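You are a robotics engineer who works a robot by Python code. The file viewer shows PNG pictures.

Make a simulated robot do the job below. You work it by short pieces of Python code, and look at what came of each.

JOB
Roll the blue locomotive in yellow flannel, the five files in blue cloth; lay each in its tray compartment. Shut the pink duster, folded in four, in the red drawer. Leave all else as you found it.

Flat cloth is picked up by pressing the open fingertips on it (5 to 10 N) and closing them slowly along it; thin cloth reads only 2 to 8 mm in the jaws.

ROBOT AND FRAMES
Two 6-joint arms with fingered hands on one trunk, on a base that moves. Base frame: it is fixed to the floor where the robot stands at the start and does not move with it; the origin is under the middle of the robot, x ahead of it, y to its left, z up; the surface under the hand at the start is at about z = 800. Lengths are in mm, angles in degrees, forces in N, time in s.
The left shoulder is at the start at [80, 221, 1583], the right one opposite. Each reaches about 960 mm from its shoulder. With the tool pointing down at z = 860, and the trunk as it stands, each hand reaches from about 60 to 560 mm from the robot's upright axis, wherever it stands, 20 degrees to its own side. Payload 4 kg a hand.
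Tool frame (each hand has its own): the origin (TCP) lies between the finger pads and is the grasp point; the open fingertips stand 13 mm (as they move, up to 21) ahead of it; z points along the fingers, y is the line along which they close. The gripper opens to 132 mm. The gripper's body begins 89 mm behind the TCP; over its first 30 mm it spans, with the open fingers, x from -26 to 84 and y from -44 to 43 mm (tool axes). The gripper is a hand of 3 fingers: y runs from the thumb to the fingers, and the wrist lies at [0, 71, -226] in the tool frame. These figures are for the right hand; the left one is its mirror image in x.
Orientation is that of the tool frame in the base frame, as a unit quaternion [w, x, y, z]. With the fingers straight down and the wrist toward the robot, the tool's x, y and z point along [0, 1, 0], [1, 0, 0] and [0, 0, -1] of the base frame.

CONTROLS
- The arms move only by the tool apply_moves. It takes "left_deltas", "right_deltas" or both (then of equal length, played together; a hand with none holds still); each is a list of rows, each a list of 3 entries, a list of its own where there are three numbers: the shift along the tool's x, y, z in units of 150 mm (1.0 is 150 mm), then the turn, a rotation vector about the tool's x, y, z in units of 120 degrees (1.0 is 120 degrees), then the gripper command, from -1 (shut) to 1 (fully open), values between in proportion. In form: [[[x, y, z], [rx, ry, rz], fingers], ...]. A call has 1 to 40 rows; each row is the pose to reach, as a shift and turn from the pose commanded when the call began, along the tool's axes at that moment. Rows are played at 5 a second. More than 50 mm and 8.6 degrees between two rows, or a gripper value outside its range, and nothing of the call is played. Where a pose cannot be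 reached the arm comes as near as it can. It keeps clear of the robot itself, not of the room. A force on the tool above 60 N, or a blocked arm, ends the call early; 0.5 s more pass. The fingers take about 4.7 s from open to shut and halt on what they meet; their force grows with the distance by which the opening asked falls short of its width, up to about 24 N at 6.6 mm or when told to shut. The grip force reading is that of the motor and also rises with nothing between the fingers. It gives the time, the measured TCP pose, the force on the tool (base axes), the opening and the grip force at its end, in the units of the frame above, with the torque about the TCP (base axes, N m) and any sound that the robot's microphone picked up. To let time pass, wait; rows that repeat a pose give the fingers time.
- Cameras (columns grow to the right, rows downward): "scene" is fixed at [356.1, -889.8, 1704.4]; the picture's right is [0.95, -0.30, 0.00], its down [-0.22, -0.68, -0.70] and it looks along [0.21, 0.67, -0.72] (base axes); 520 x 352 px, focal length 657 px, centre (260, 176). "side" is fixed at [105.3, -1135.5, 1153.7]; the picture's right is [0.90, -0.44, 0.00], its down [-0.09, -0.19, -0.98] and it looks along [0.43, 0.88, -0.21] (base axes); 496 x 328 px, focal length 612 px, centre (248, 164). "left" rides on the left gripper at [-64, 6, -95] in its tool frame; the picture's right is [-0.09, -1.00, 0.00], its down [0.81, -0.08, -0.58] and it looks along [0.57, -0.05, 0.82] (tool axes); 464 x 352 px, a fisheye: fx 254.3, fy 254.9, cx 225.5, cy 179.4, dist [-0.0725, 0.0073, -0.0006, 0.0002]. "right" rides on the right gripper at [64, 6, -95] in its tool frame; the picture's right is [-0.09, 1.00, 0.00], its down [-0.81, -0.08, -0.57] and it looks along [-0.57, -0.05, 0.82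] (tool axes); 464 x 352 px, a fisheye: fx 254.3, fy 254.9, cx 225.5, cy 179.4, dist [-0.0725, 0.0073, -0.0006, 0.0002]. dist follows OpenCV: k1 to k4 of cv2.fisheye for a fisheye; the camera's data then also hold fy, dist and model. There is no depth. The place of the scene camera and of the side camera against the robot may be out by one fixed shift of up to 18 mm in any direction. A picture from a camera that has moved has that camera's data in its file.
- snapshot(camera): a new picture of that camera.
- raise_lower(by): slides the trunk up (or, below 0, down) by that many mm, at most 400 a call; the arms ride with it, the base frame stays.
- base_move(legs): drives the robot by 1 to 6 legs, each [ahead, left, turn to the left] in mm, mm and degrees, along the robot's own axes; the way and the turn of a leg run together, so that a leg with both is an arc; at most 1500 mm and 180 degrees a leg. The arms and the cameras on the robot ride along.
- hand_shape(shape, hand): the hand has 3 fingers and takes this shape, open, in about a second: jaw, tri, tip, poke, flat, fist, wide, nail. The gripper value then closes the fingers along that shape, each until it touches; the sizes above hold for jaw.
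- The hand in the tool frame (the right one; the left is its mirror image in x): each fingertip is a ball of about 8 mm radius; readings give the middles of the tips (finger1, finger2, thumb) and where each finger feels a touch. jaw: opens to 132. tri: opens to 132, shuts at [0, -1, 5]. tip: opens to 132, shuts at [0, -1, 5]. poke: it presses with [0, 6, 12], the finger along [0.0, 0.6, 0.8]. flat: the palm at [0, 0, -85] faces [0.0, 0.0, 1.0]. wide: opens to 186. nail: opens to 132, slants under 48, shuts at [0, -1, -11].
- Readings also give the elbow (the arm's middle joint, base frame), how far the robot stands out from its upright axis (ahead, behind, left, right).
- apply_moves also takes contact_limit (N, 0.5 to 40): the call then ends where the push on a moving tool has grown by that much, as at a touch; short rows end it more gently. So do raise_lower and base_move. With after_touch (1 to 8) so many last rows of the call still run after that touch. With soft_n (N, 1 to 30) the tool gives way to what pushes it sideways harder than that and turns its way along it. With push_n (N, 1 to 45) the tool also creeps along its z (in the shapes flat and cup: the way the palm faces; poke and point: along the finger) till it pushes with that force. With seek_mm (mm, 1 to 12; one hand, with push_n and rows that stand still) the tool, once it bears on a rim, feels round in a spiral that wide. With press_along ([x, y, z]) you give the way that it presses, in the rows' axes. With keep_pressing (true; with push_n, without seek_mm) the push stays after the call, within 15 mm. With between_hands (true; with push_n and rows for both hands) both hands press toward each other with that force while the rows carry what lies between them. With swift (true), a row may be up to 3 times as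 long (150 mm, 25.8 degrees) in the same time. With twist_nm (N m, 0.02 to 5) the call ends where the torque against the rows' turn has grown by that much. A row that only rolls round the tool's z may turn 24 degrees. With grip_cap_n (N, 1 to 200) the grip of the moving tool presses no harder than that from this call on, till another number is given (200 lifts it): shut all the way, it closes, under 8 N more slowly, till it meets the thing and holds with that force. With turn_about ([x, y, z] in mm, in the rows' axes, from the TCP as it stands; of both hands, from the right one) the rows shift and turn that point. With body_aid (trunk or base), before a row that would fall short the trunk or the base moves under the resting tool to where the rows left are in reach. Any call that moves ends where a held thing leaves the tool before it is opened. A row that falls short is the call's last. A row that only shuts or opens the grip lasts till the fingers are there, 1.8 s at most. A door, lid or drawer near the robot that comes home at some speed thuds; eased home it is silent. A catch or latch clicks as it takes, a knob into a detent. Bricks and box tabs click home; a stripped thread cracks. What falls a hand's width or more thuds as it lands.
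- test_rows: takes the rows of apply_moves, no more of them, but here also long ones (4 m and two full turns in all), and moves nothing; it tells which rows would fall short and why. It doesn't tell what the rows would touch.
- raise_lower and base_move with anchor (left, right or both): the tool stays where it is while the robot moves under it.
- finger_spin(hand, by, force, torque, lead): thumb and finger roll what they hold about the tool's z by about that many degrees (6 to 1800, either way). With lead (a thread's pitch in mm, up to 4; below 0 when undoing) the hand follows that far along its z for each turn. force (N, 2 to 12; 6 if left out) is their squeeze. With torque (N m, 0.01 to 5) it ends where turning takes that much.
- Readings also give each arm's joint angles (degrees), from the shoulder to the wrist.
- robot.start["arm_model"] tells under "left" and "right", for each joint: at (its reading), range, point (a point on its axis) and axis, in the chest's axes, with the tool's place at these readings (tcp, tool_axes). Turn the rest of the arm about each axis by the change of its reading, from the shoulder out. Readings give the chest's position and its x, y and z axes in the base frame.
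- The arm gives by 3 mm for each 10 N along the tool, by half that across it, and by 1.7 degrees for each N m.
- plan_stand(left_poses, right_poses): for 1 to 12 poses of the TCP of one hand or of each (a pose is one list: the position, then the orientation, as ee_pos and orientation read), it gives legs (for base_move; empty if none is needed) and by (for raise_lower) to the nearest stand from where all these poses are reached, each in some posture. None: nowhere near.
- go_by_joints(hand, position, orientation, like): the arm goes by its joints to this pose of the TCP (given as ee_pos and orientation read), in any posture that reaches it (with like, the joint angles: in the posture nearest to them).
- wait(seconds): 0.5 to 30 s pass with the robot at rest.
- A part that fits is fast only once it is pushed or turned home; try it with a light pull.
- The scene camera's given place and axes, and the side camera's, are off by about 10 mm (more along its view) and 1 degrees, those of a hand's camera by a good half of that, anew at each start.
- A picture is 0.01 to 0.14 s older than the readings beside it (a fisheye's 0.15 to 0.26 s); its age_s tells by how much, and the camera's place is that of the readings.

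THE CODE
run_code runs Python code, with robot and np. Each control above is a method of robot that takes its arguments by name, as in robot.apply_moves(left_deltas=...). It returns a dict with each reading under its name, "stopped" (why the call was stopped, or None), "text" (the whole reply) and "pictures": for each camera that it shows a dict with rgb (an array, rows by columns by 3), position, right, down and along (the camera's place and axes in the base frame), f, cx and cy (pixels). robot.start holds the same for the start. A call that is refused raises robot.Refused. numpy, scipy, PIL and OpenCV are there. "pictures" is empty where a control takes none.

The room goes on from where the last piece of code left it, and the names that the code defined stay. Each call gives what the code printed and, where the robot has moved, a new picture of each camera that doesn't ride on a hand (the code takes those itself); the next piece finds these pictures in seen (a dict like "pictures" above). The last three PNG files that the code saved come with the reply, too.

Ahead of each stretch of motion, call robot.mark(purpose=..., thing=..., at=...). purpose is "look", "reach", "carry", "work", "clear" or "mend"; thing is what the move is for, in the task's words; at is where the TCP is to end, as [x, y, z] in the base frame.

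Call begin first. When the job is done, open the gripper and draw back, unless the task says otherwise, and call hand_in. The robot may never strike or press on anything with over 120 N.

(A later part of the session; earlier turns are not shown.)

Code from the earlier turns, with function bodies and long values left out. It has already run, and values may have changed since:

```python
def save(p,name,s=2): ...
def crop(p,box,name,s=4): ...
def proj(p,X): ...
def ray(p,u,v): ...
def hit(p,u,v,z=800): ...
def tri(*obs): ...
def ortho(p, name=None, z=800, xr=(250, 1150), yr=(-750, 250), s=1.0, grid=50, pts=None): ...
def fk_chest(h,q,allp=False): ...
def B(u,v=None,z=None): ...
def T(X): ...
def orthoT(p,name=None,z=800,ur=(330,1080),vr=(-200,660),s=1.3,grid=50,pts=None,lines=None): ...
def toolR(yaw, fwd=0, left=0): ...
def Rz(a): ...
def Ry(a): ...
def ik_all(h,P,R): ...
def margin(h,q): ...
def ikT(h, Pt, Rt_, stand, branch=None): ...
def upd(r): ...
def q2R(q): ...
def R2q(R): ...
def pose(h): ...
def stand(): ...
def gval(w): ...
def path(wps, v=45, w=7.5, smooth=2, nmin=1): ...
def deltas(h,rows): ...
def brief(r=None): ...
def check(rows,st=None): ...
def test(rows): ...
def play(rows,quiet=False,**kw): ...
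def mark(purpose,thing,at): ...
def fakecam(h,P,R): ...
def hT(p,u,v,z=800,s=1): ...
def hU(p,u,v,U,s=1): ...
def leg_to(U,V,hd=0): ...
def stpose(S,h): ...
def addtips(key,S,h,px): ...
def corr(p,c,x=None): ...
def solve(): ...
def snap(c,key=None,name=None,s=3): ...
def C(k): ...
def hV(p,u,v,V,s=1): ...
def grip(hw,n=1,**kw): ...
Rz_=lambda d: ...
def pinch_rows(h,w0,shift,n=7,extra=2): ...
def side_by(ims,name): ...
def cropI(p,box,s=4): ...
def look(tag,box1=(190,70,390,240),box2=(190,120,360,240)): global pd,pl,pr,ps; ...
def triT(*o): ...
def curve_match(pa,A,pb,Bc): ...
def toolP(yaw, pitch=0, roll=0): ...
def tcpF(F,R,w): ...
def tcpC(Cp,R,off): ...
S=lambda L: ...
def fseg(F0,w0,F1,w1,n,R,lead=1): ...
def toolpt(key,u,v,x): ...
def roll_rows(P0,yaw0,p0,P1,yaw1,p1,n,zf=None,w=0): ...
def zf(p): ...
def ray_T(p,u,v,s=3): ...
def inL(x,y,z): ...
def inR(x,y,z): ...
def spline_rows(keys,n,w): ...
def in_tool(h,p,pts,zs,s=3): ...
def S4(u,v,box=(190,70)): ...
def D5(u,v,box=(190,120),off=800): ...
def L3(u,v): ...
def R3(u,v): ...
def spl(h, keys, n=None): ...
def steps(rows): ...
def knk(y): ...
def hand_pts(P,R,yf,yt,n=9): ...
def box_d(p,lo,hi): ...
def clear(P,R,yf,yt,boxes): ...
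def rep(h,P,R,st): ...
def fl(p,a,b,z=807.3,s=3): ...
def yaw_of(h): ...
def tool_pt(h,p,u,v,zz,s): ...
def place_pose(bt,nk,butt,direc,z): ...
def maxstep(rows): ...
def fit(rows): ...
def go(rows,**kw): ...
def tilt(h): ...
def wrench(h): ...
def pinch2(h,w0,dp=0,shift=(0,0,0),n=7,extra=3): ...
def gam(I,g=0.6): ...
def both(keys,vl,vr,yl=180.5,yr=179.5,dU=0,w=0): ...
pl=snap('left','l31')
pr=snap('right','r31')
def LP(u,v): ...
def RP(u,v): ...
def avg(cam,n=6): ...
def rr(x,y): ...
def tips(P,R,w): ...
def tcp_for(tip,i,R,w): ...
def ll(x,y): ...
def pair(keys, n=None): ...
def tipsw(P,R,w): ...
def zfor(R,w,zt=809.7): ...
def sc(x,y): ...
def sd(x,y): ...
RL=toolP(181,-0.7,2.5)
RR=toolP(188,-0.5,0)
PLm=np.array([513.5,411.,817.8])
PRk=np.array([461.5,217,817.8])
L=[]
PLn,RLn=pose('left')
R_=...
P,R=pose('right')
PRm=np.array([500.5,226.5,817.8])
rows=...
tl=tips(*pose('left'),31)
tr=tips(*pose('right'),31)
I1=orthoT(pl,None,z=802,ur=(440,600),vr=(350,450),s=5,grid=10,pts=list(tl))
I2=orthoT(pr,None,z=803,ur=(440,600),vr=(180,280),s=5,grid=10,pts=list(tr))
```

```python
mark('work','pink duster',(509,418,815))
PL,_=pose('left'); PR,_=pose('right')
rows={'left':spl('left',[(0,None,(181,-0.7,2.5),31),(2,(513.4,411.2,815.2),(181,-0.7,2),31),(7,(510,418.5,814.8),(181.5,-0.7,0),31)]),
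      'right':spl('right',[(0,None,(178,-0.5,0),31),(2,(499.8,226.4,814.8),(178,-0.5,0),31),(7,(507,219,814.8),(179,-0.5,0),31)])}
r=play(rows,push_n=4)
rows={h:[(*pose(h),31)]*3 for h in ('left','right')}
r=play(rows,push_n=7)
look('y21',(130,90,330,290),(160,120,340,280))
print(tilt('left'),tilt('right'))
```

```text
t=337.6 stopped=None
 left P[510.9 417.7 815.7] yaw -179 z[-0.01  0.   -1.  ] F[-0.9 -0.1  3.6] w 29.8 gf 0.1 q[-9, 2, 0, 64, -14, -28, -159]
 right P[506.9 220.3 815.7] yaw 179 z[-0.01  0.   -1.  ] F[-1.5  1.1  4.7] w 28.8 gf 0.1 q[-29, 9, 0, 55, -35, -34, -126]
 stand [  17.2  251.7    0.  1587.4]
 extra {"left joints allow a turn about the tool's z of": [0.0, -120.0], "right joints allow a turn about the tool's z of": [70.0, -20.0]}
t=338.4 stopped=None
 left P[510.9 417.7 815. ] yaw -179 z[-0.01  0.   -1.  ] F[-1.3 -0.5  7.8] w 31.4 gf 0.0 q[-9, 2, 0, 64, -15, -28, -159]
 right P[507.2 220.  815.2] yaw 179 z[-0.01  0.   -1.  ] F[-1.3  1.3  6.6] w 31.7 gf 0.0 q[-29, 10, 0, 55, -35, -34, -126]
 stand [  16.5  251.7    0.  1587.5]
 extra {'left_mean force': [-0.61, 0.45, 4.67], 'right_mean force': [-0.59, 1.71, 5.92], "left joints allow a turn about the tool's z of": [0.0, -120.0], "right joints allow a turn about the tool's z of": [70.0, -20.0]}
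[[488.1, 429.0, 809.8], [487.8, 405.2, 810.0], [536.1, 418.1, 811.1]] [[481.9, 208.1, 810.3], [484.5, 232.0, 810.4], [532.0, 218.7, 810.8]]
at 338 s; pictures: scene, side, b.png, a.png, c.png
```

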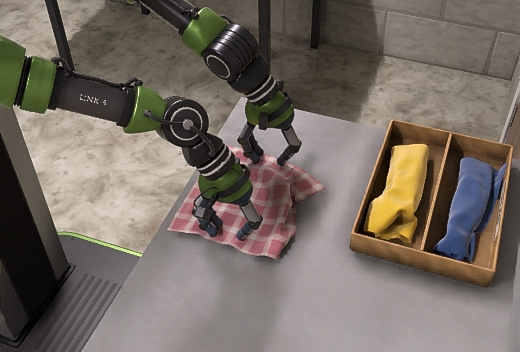

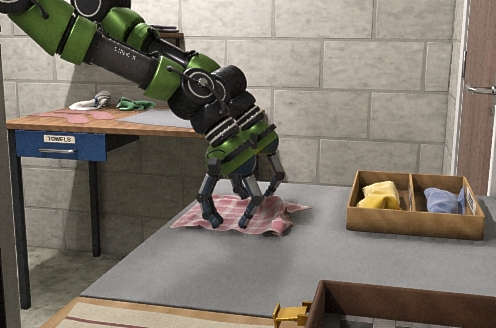

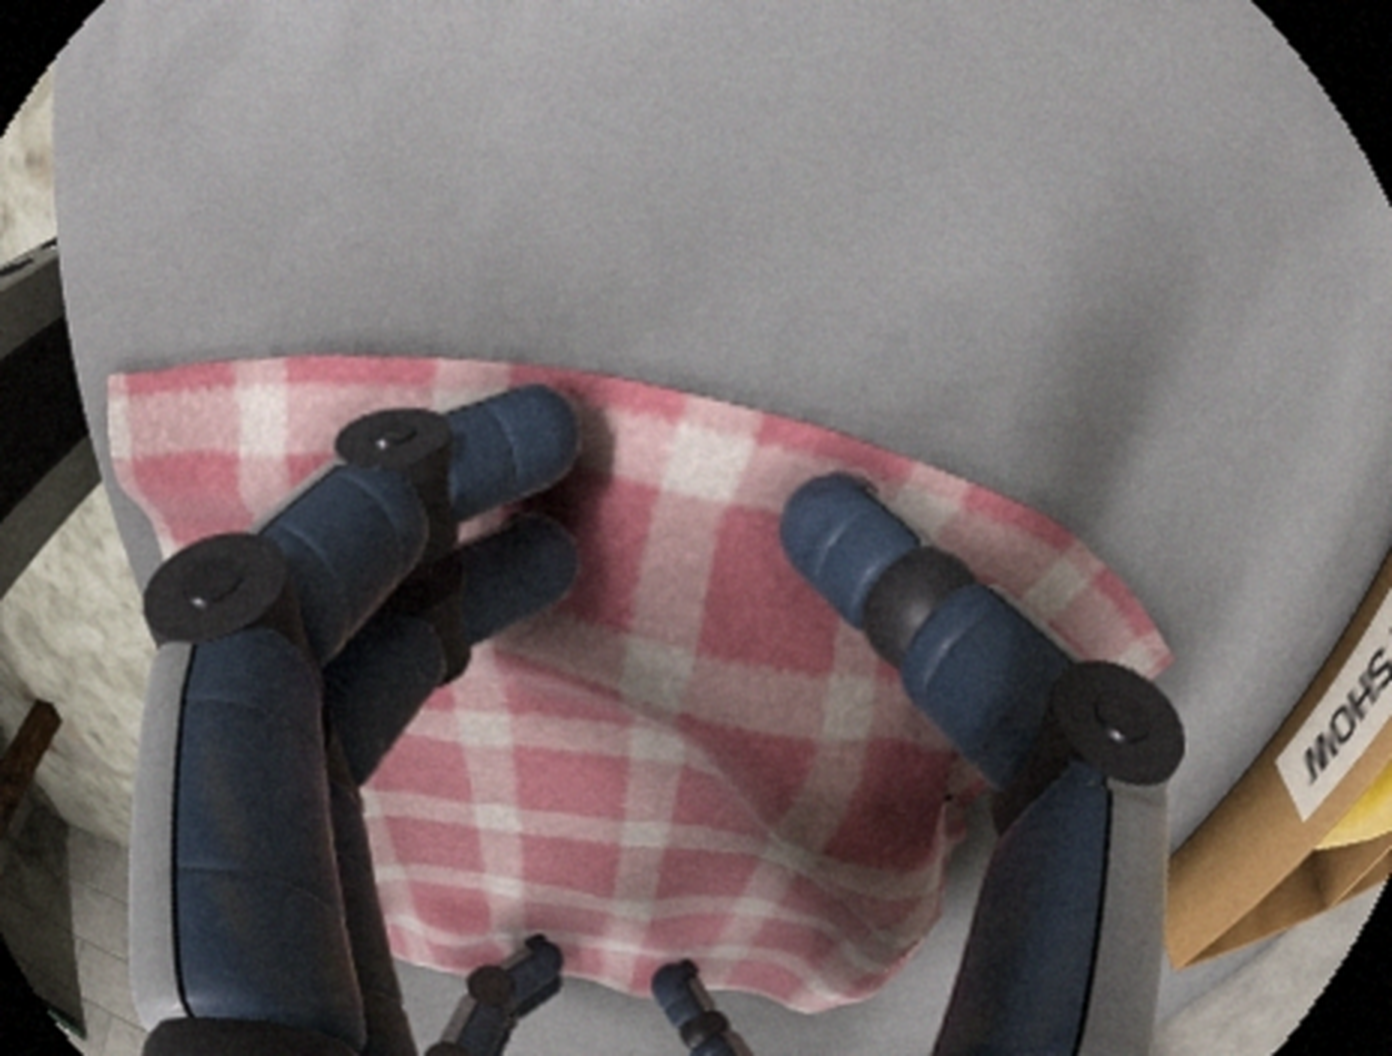

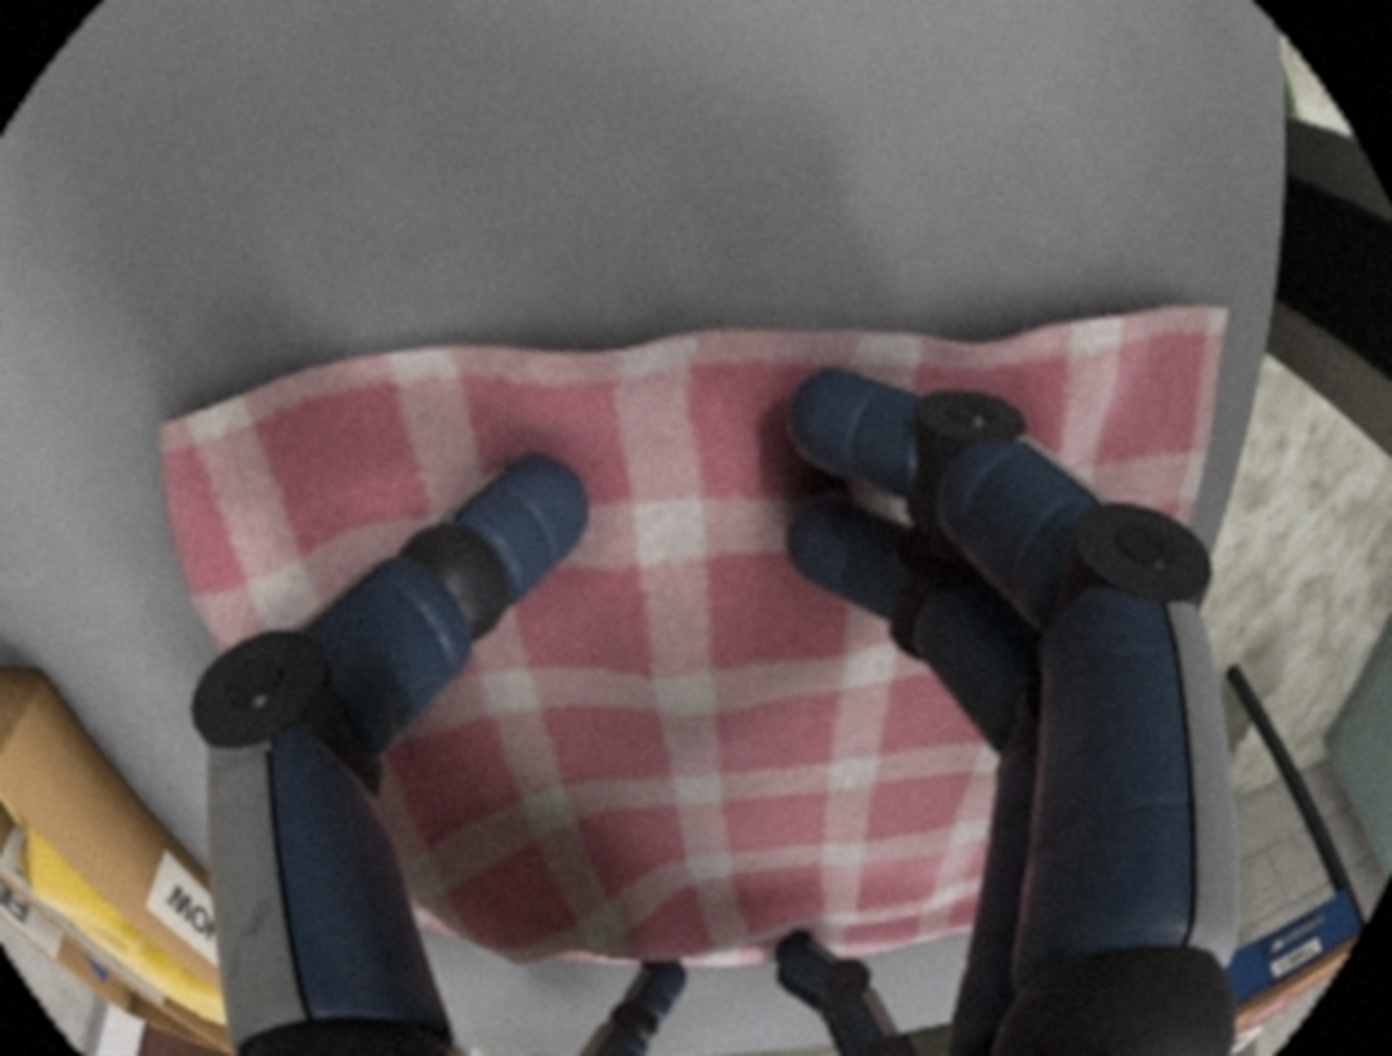

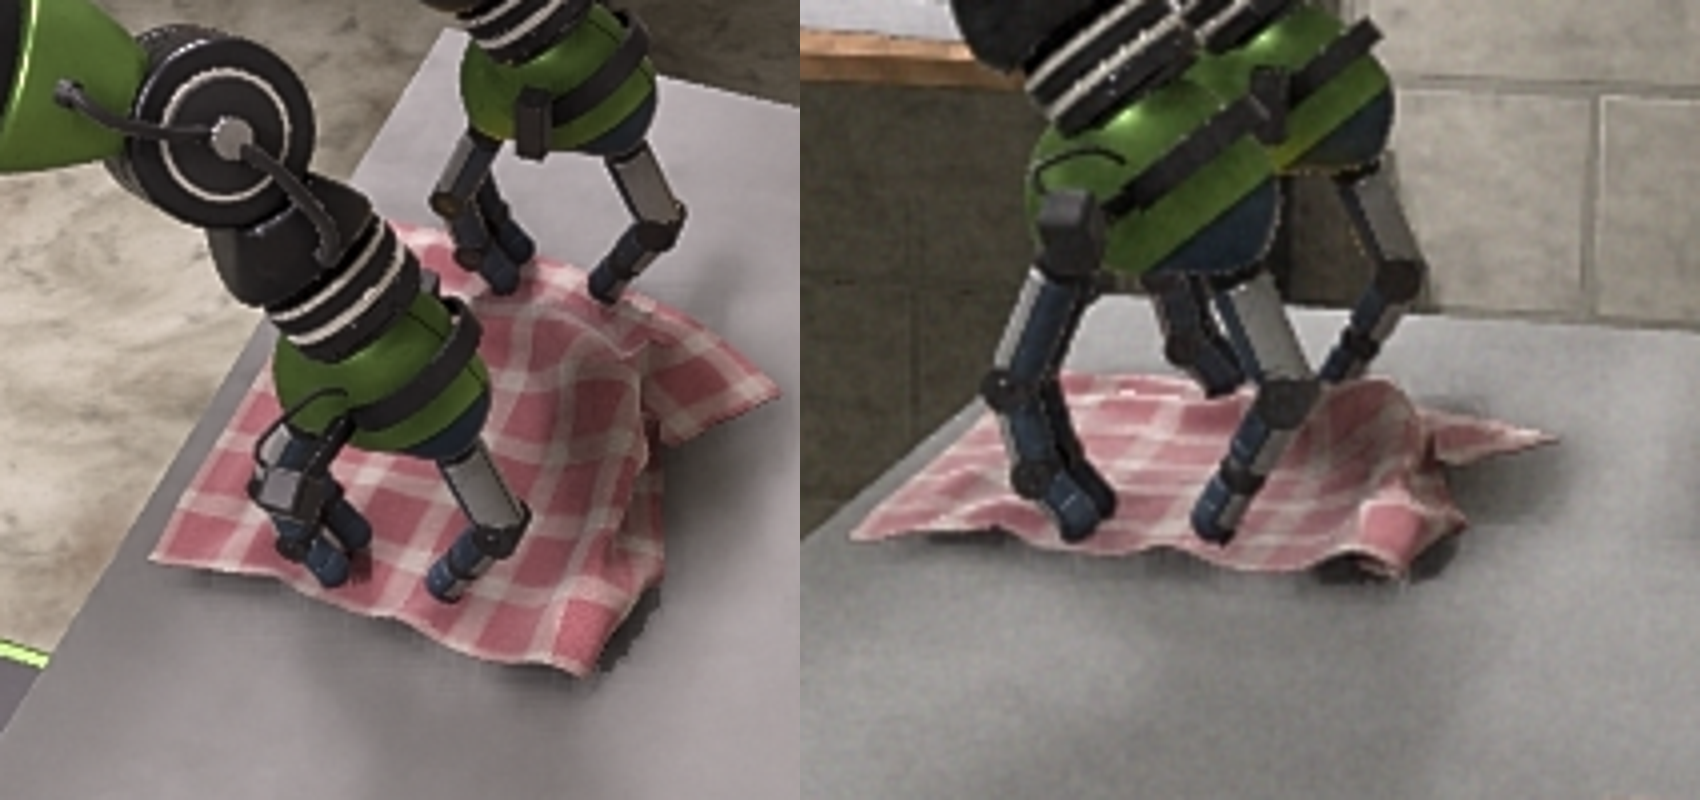

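```python
rows={'left':pinch2('left',31,0.25,shift=(0,1.5,0),extra=4),'right':pinch2('right',31,0.25,shift=(0,-1.5,0),extra=4)}
r=play(rows,push_n=7,grip_cap_n=14)
look('y22',(130,90,330,290),(160,120,340,280))
```

```text
t=342.4 stopped=None
 left P[510.2 418.7 813.2] yaw -179 z[-0.01  0.   -1.  ] F[-0.8 -2.   7.1] w 11.8 gf 14.1 q[-9, 2, 0, 63, -15, -28, -159]
 right P[508.3 218.9 815.5] yaw 179 z[ 0.    0.01 -1.  ] F[-1.6  1.2  7.7] w 0.0 gf 13.4 q[-29, 9, 0, 55, -35, -33, -125]
 stand [  16.5  251.5    0.  1587.4]
 extra {'left_mean force': [-1.84, -1.04, 6.9], 'right_mean force': [-0.21, 2.02, 7.7], "left joints allow a turn about the tool's z of": [0.0, -120.0], "right joints allow a turn about the tool's z of": [70.0, -10.0]}
at 342 s; pictures: scene, side, b.png, a.png, c.png
```

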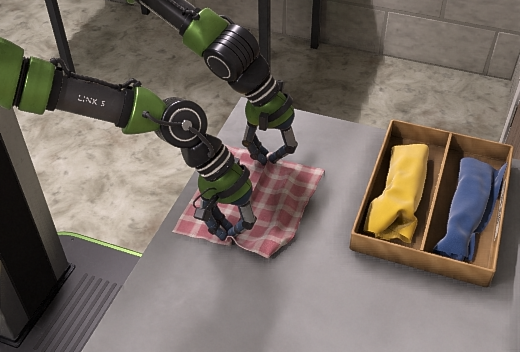

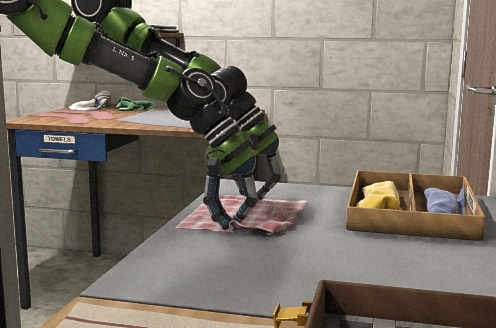

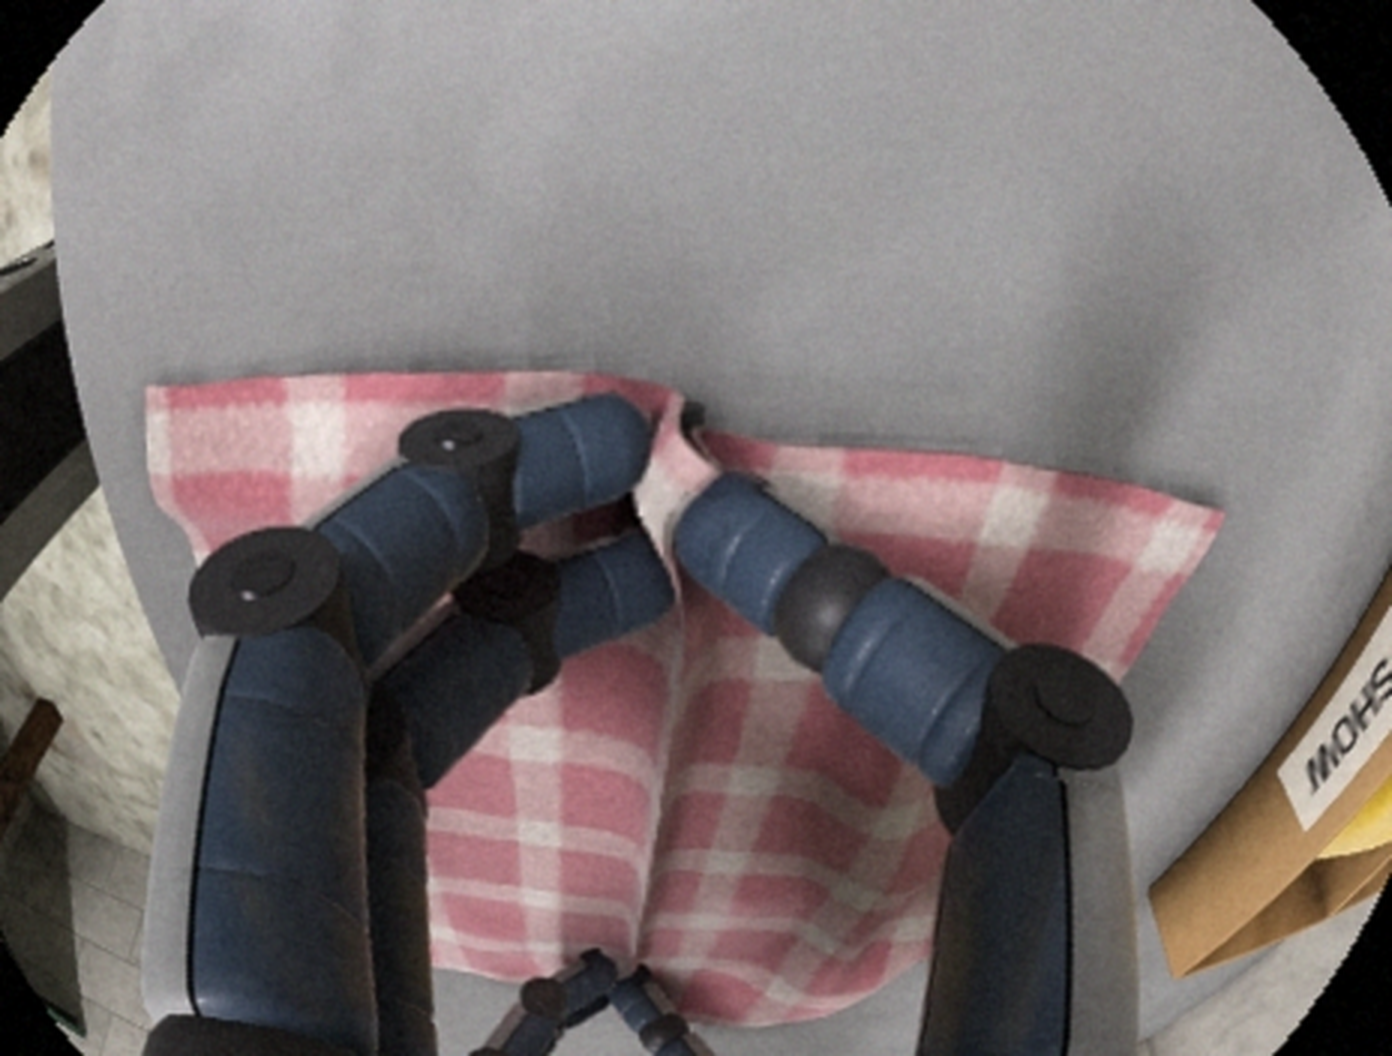

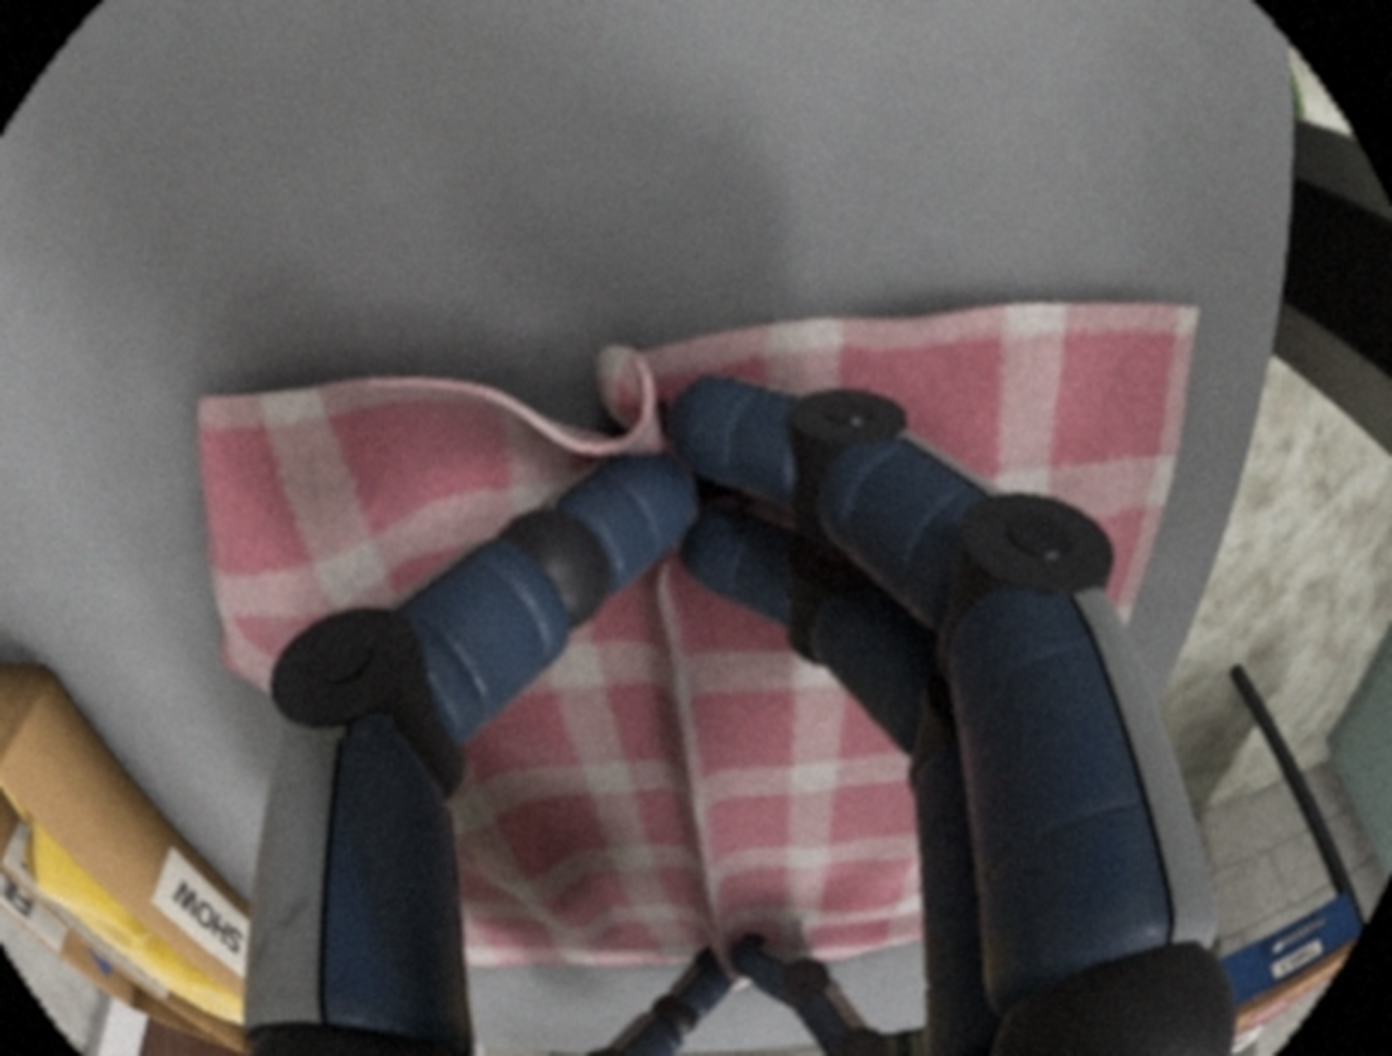

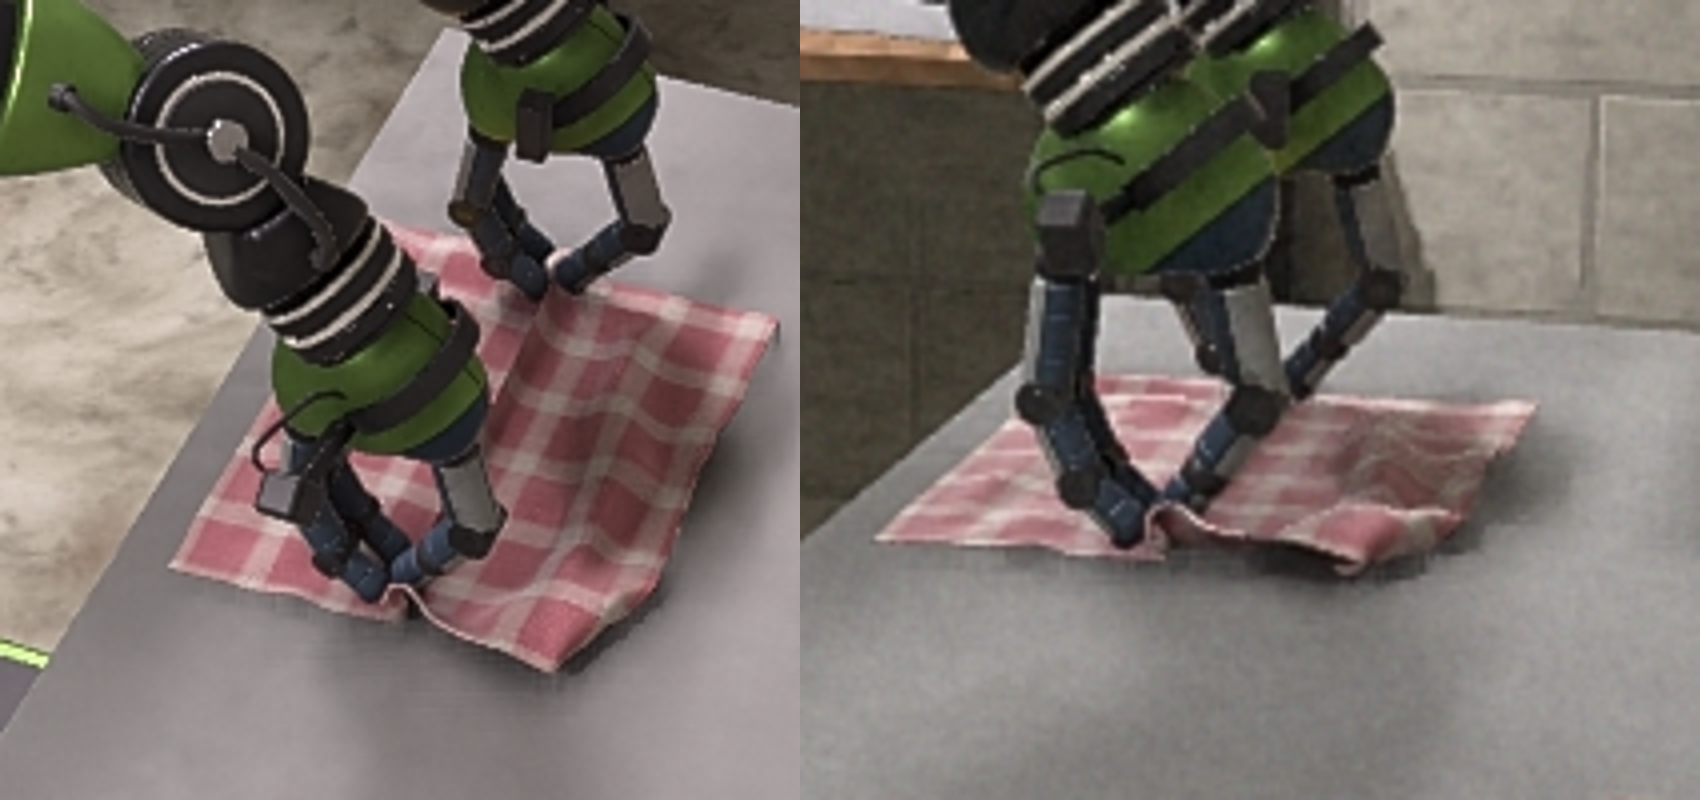

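```python
print(tilt('left'),tilt('right'))
rows={h:[(pose(h)[0]+[0,0,0.5],pose(h)[1],0)]*4 for h in ('left','right')}
r=play(rows,push_n=3.5,grip_cap_n=16)
look('y23',(130,90,330,290),(160,120,340,280))
print(tilt('left'),tilt('right'))
```

```text
[[496.5, 429.9, 809.3], [504.3, 407.3, 811.2], [518.1, 419.2, 812.4]] [[502.4, 206.9, 810.6], [504.2, 231.3, 809.9], [516.6, 218.2, 812.2]]
t=343.6 stopped=None
 left P[510.5 419.  813.8] yaw -179 z[-0.01  0.   -1.  ] F[-0.4 -1.7  3.2] w 8.3 gf 16.1 q[-9, 2, 0, 64, -14, -28, -159]
 right P[508.1 218.8 815.6] yaw 179 z[-0.    0.01 -1.  ] F[-0.3  1.7  3. ] w 0.0 gf 15.3 q[-29, 9, 0, 56, -35, -34, -126]
 stand [  17.8  251.6    0.  1587.4]
 extra {'left_mean force': [-1.47, -0.97, 3.68], 'right_mean force': [0.72, 1.18, 3.17], "left joints allow a turn about the tool's z of": [0.0, -120.0], "right joints allow a turn about the tool's z of": [70.0, -20.0]}
[[502.4, 430.8, 810.0], [502.8, 407.2, 810.6], [516.7, 419.7, 814.0]] [[502.2, 206.9, 810.7], [504.0, 231.3, 810.0], [516.4, 218.2, 812.3]]
at 344 s; pictures: scene, side, b.png, a.png, c.png
```

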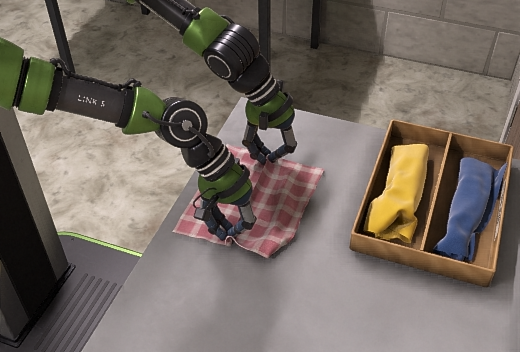

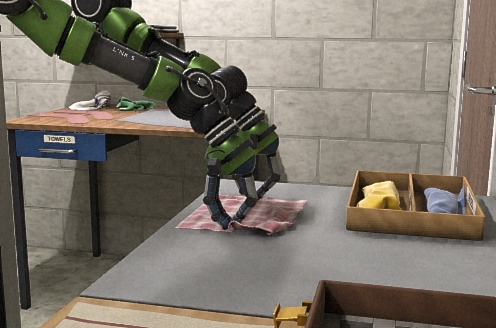

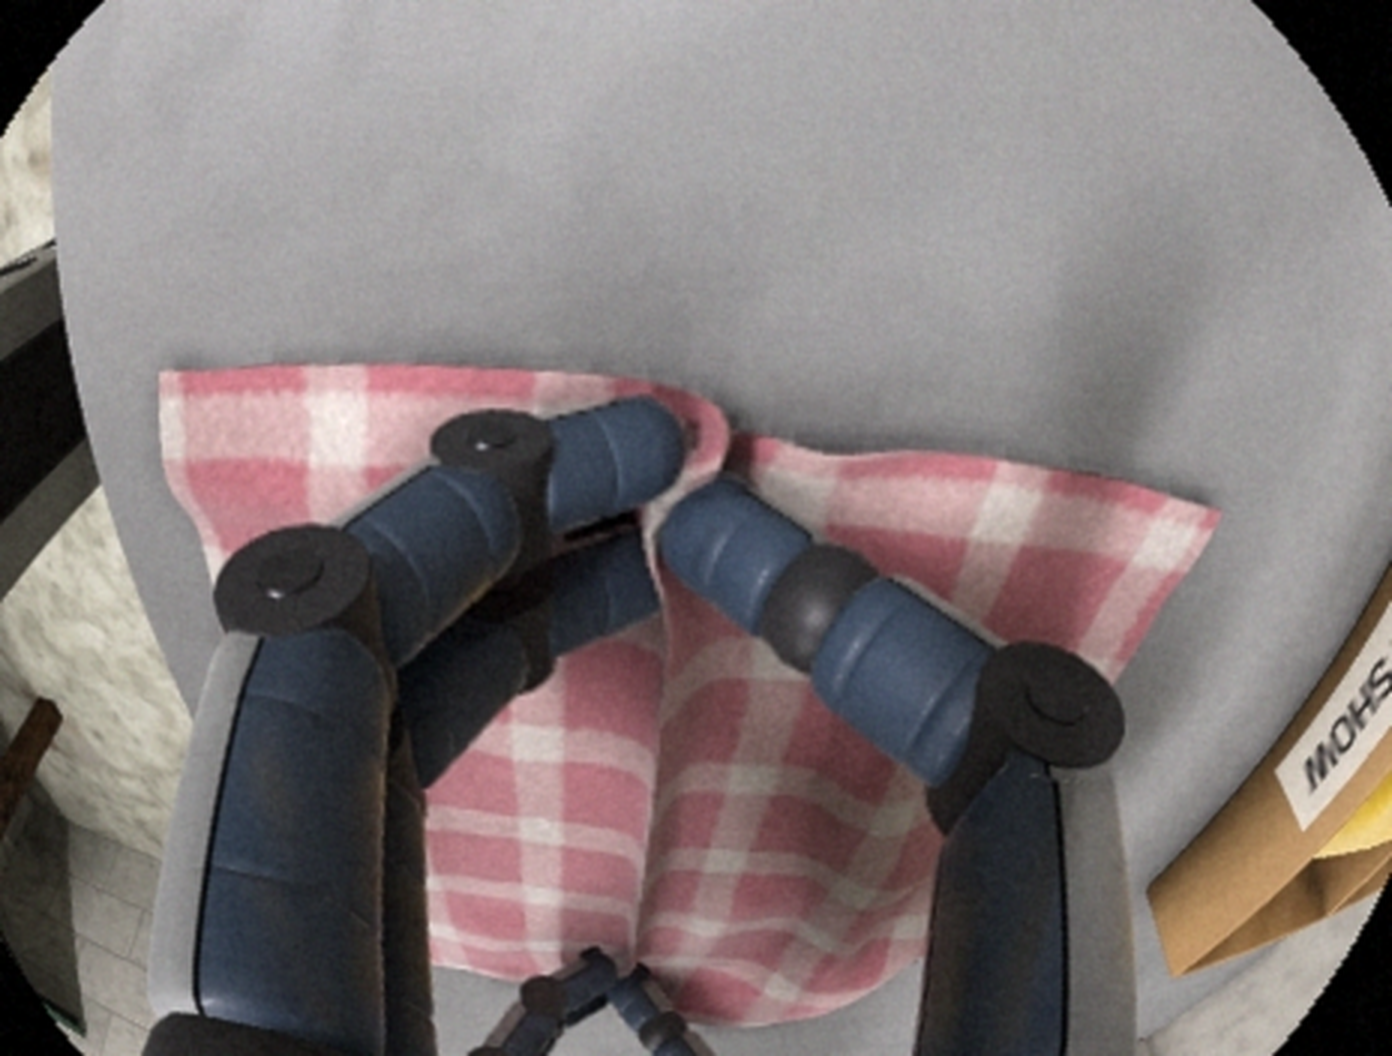

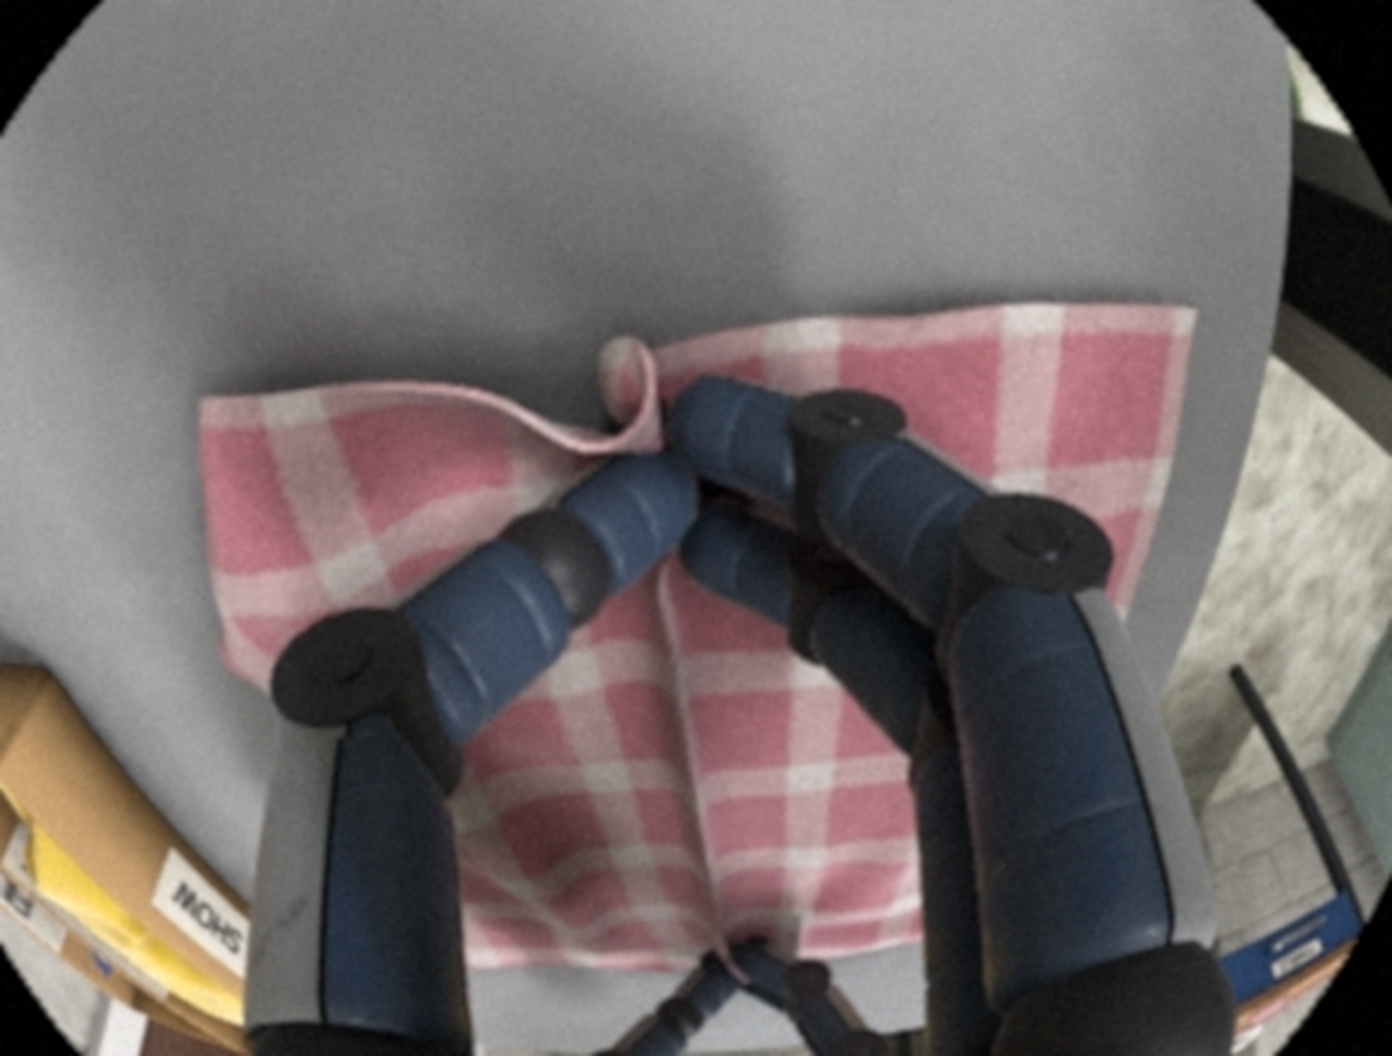

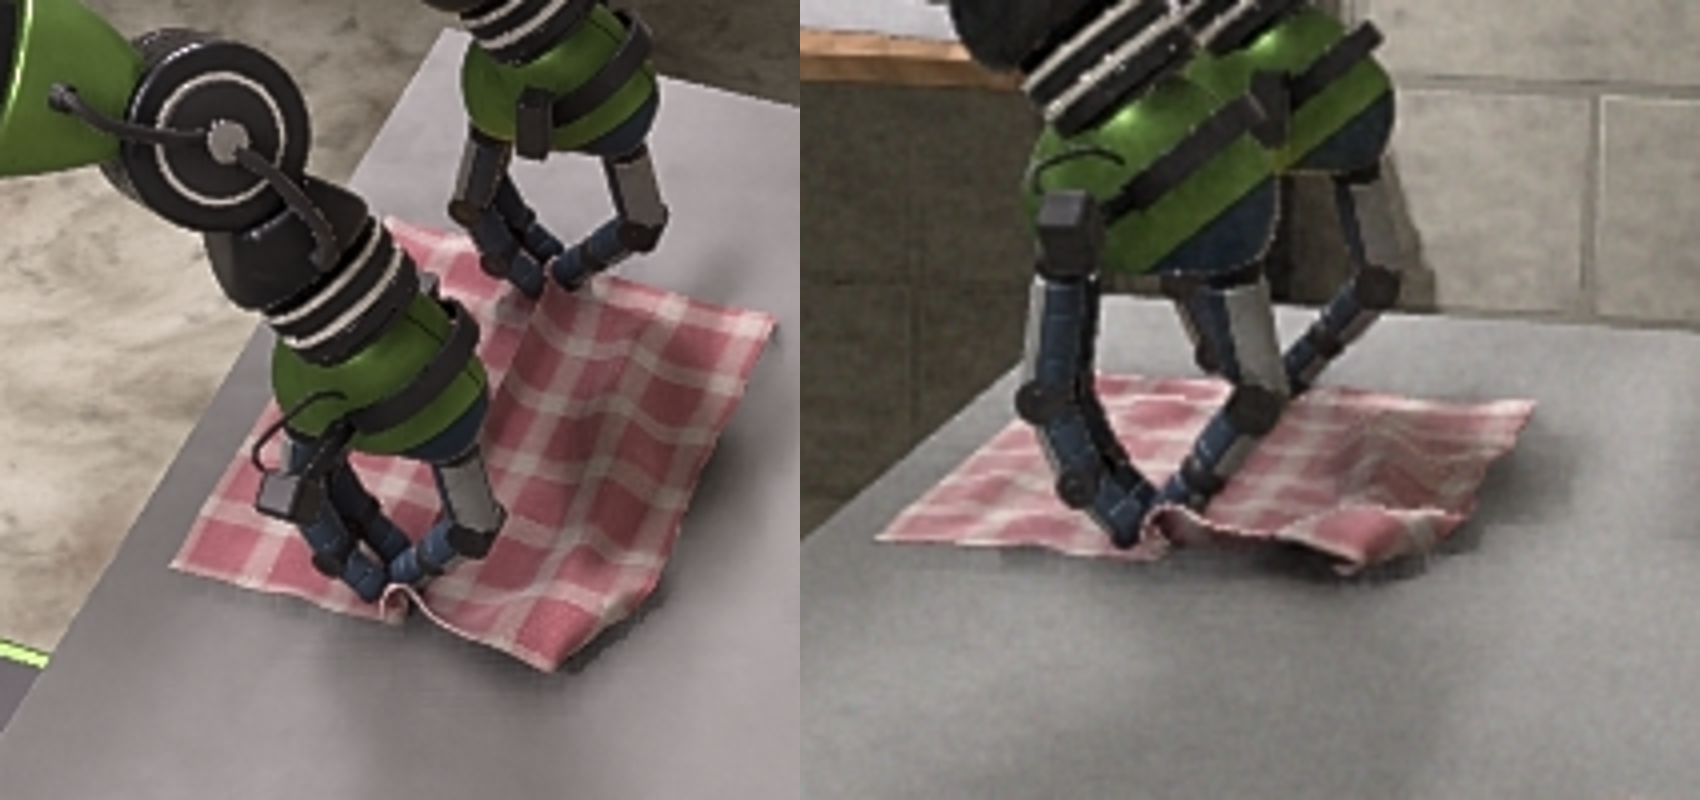

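```python
mark('work','pink duster',(500,318,958))
rows={'left':spl('left',[(0,None,(181,-0.6,0),0),(3,(510,418.5,826),(181,-0.5,0),0),(8,(505,418.5,890),(181,0,0),0),(13,(495,418.5,958),(181,0,0),0)]),
      'right':spl('right',[(0,None,(179,-0.2,0),0),(3,(508,219.3,827),(179,0,0),0),(8,(504,219.3,890),(179,0,0),0),(13,(495,219.3,958),(179,0,0),0)])}
r=go(rows)
look('y24',(140,70,340,280),(160,100,340,268))
```

```text
left max step 15.1 0.4
right max step 14.9 0.5
left n 13 min margin 5.5 end q [-10, -7, 0, 99, -9, -52, -167]
right n 13 min margin 29.2 end q [-30, 0, 0, 91, -23, -57, -143]
t=346.8 stopped=None
 left P[493.6 418.6 955.9] yaw -179 z[ 0.    0.01 -1.  ] F[-0.8 -1.7 -0.7] w 7.7 gf 15.7 q[-10, -8, 0, 99, -10, -52, -166]
 right P[494.1 219.2 956.6] yaw 179 z[-0.01 -0.   -1.  ] F[-0.1  1.9  0. ] w 0.0 gf 16.1 q[-30, 0, 0, 92, -23, -58, -142]
 stand [  17.8  251.7    0.  1587.3]
 extra {"left joints allow a turn about the tool's z of": [0.0, -110.0], "right joints allow a turn about the tool's z of": [100.0, -20.0]}
at 348 s; pictures: scene, side, b.png, a.png, c.png
```

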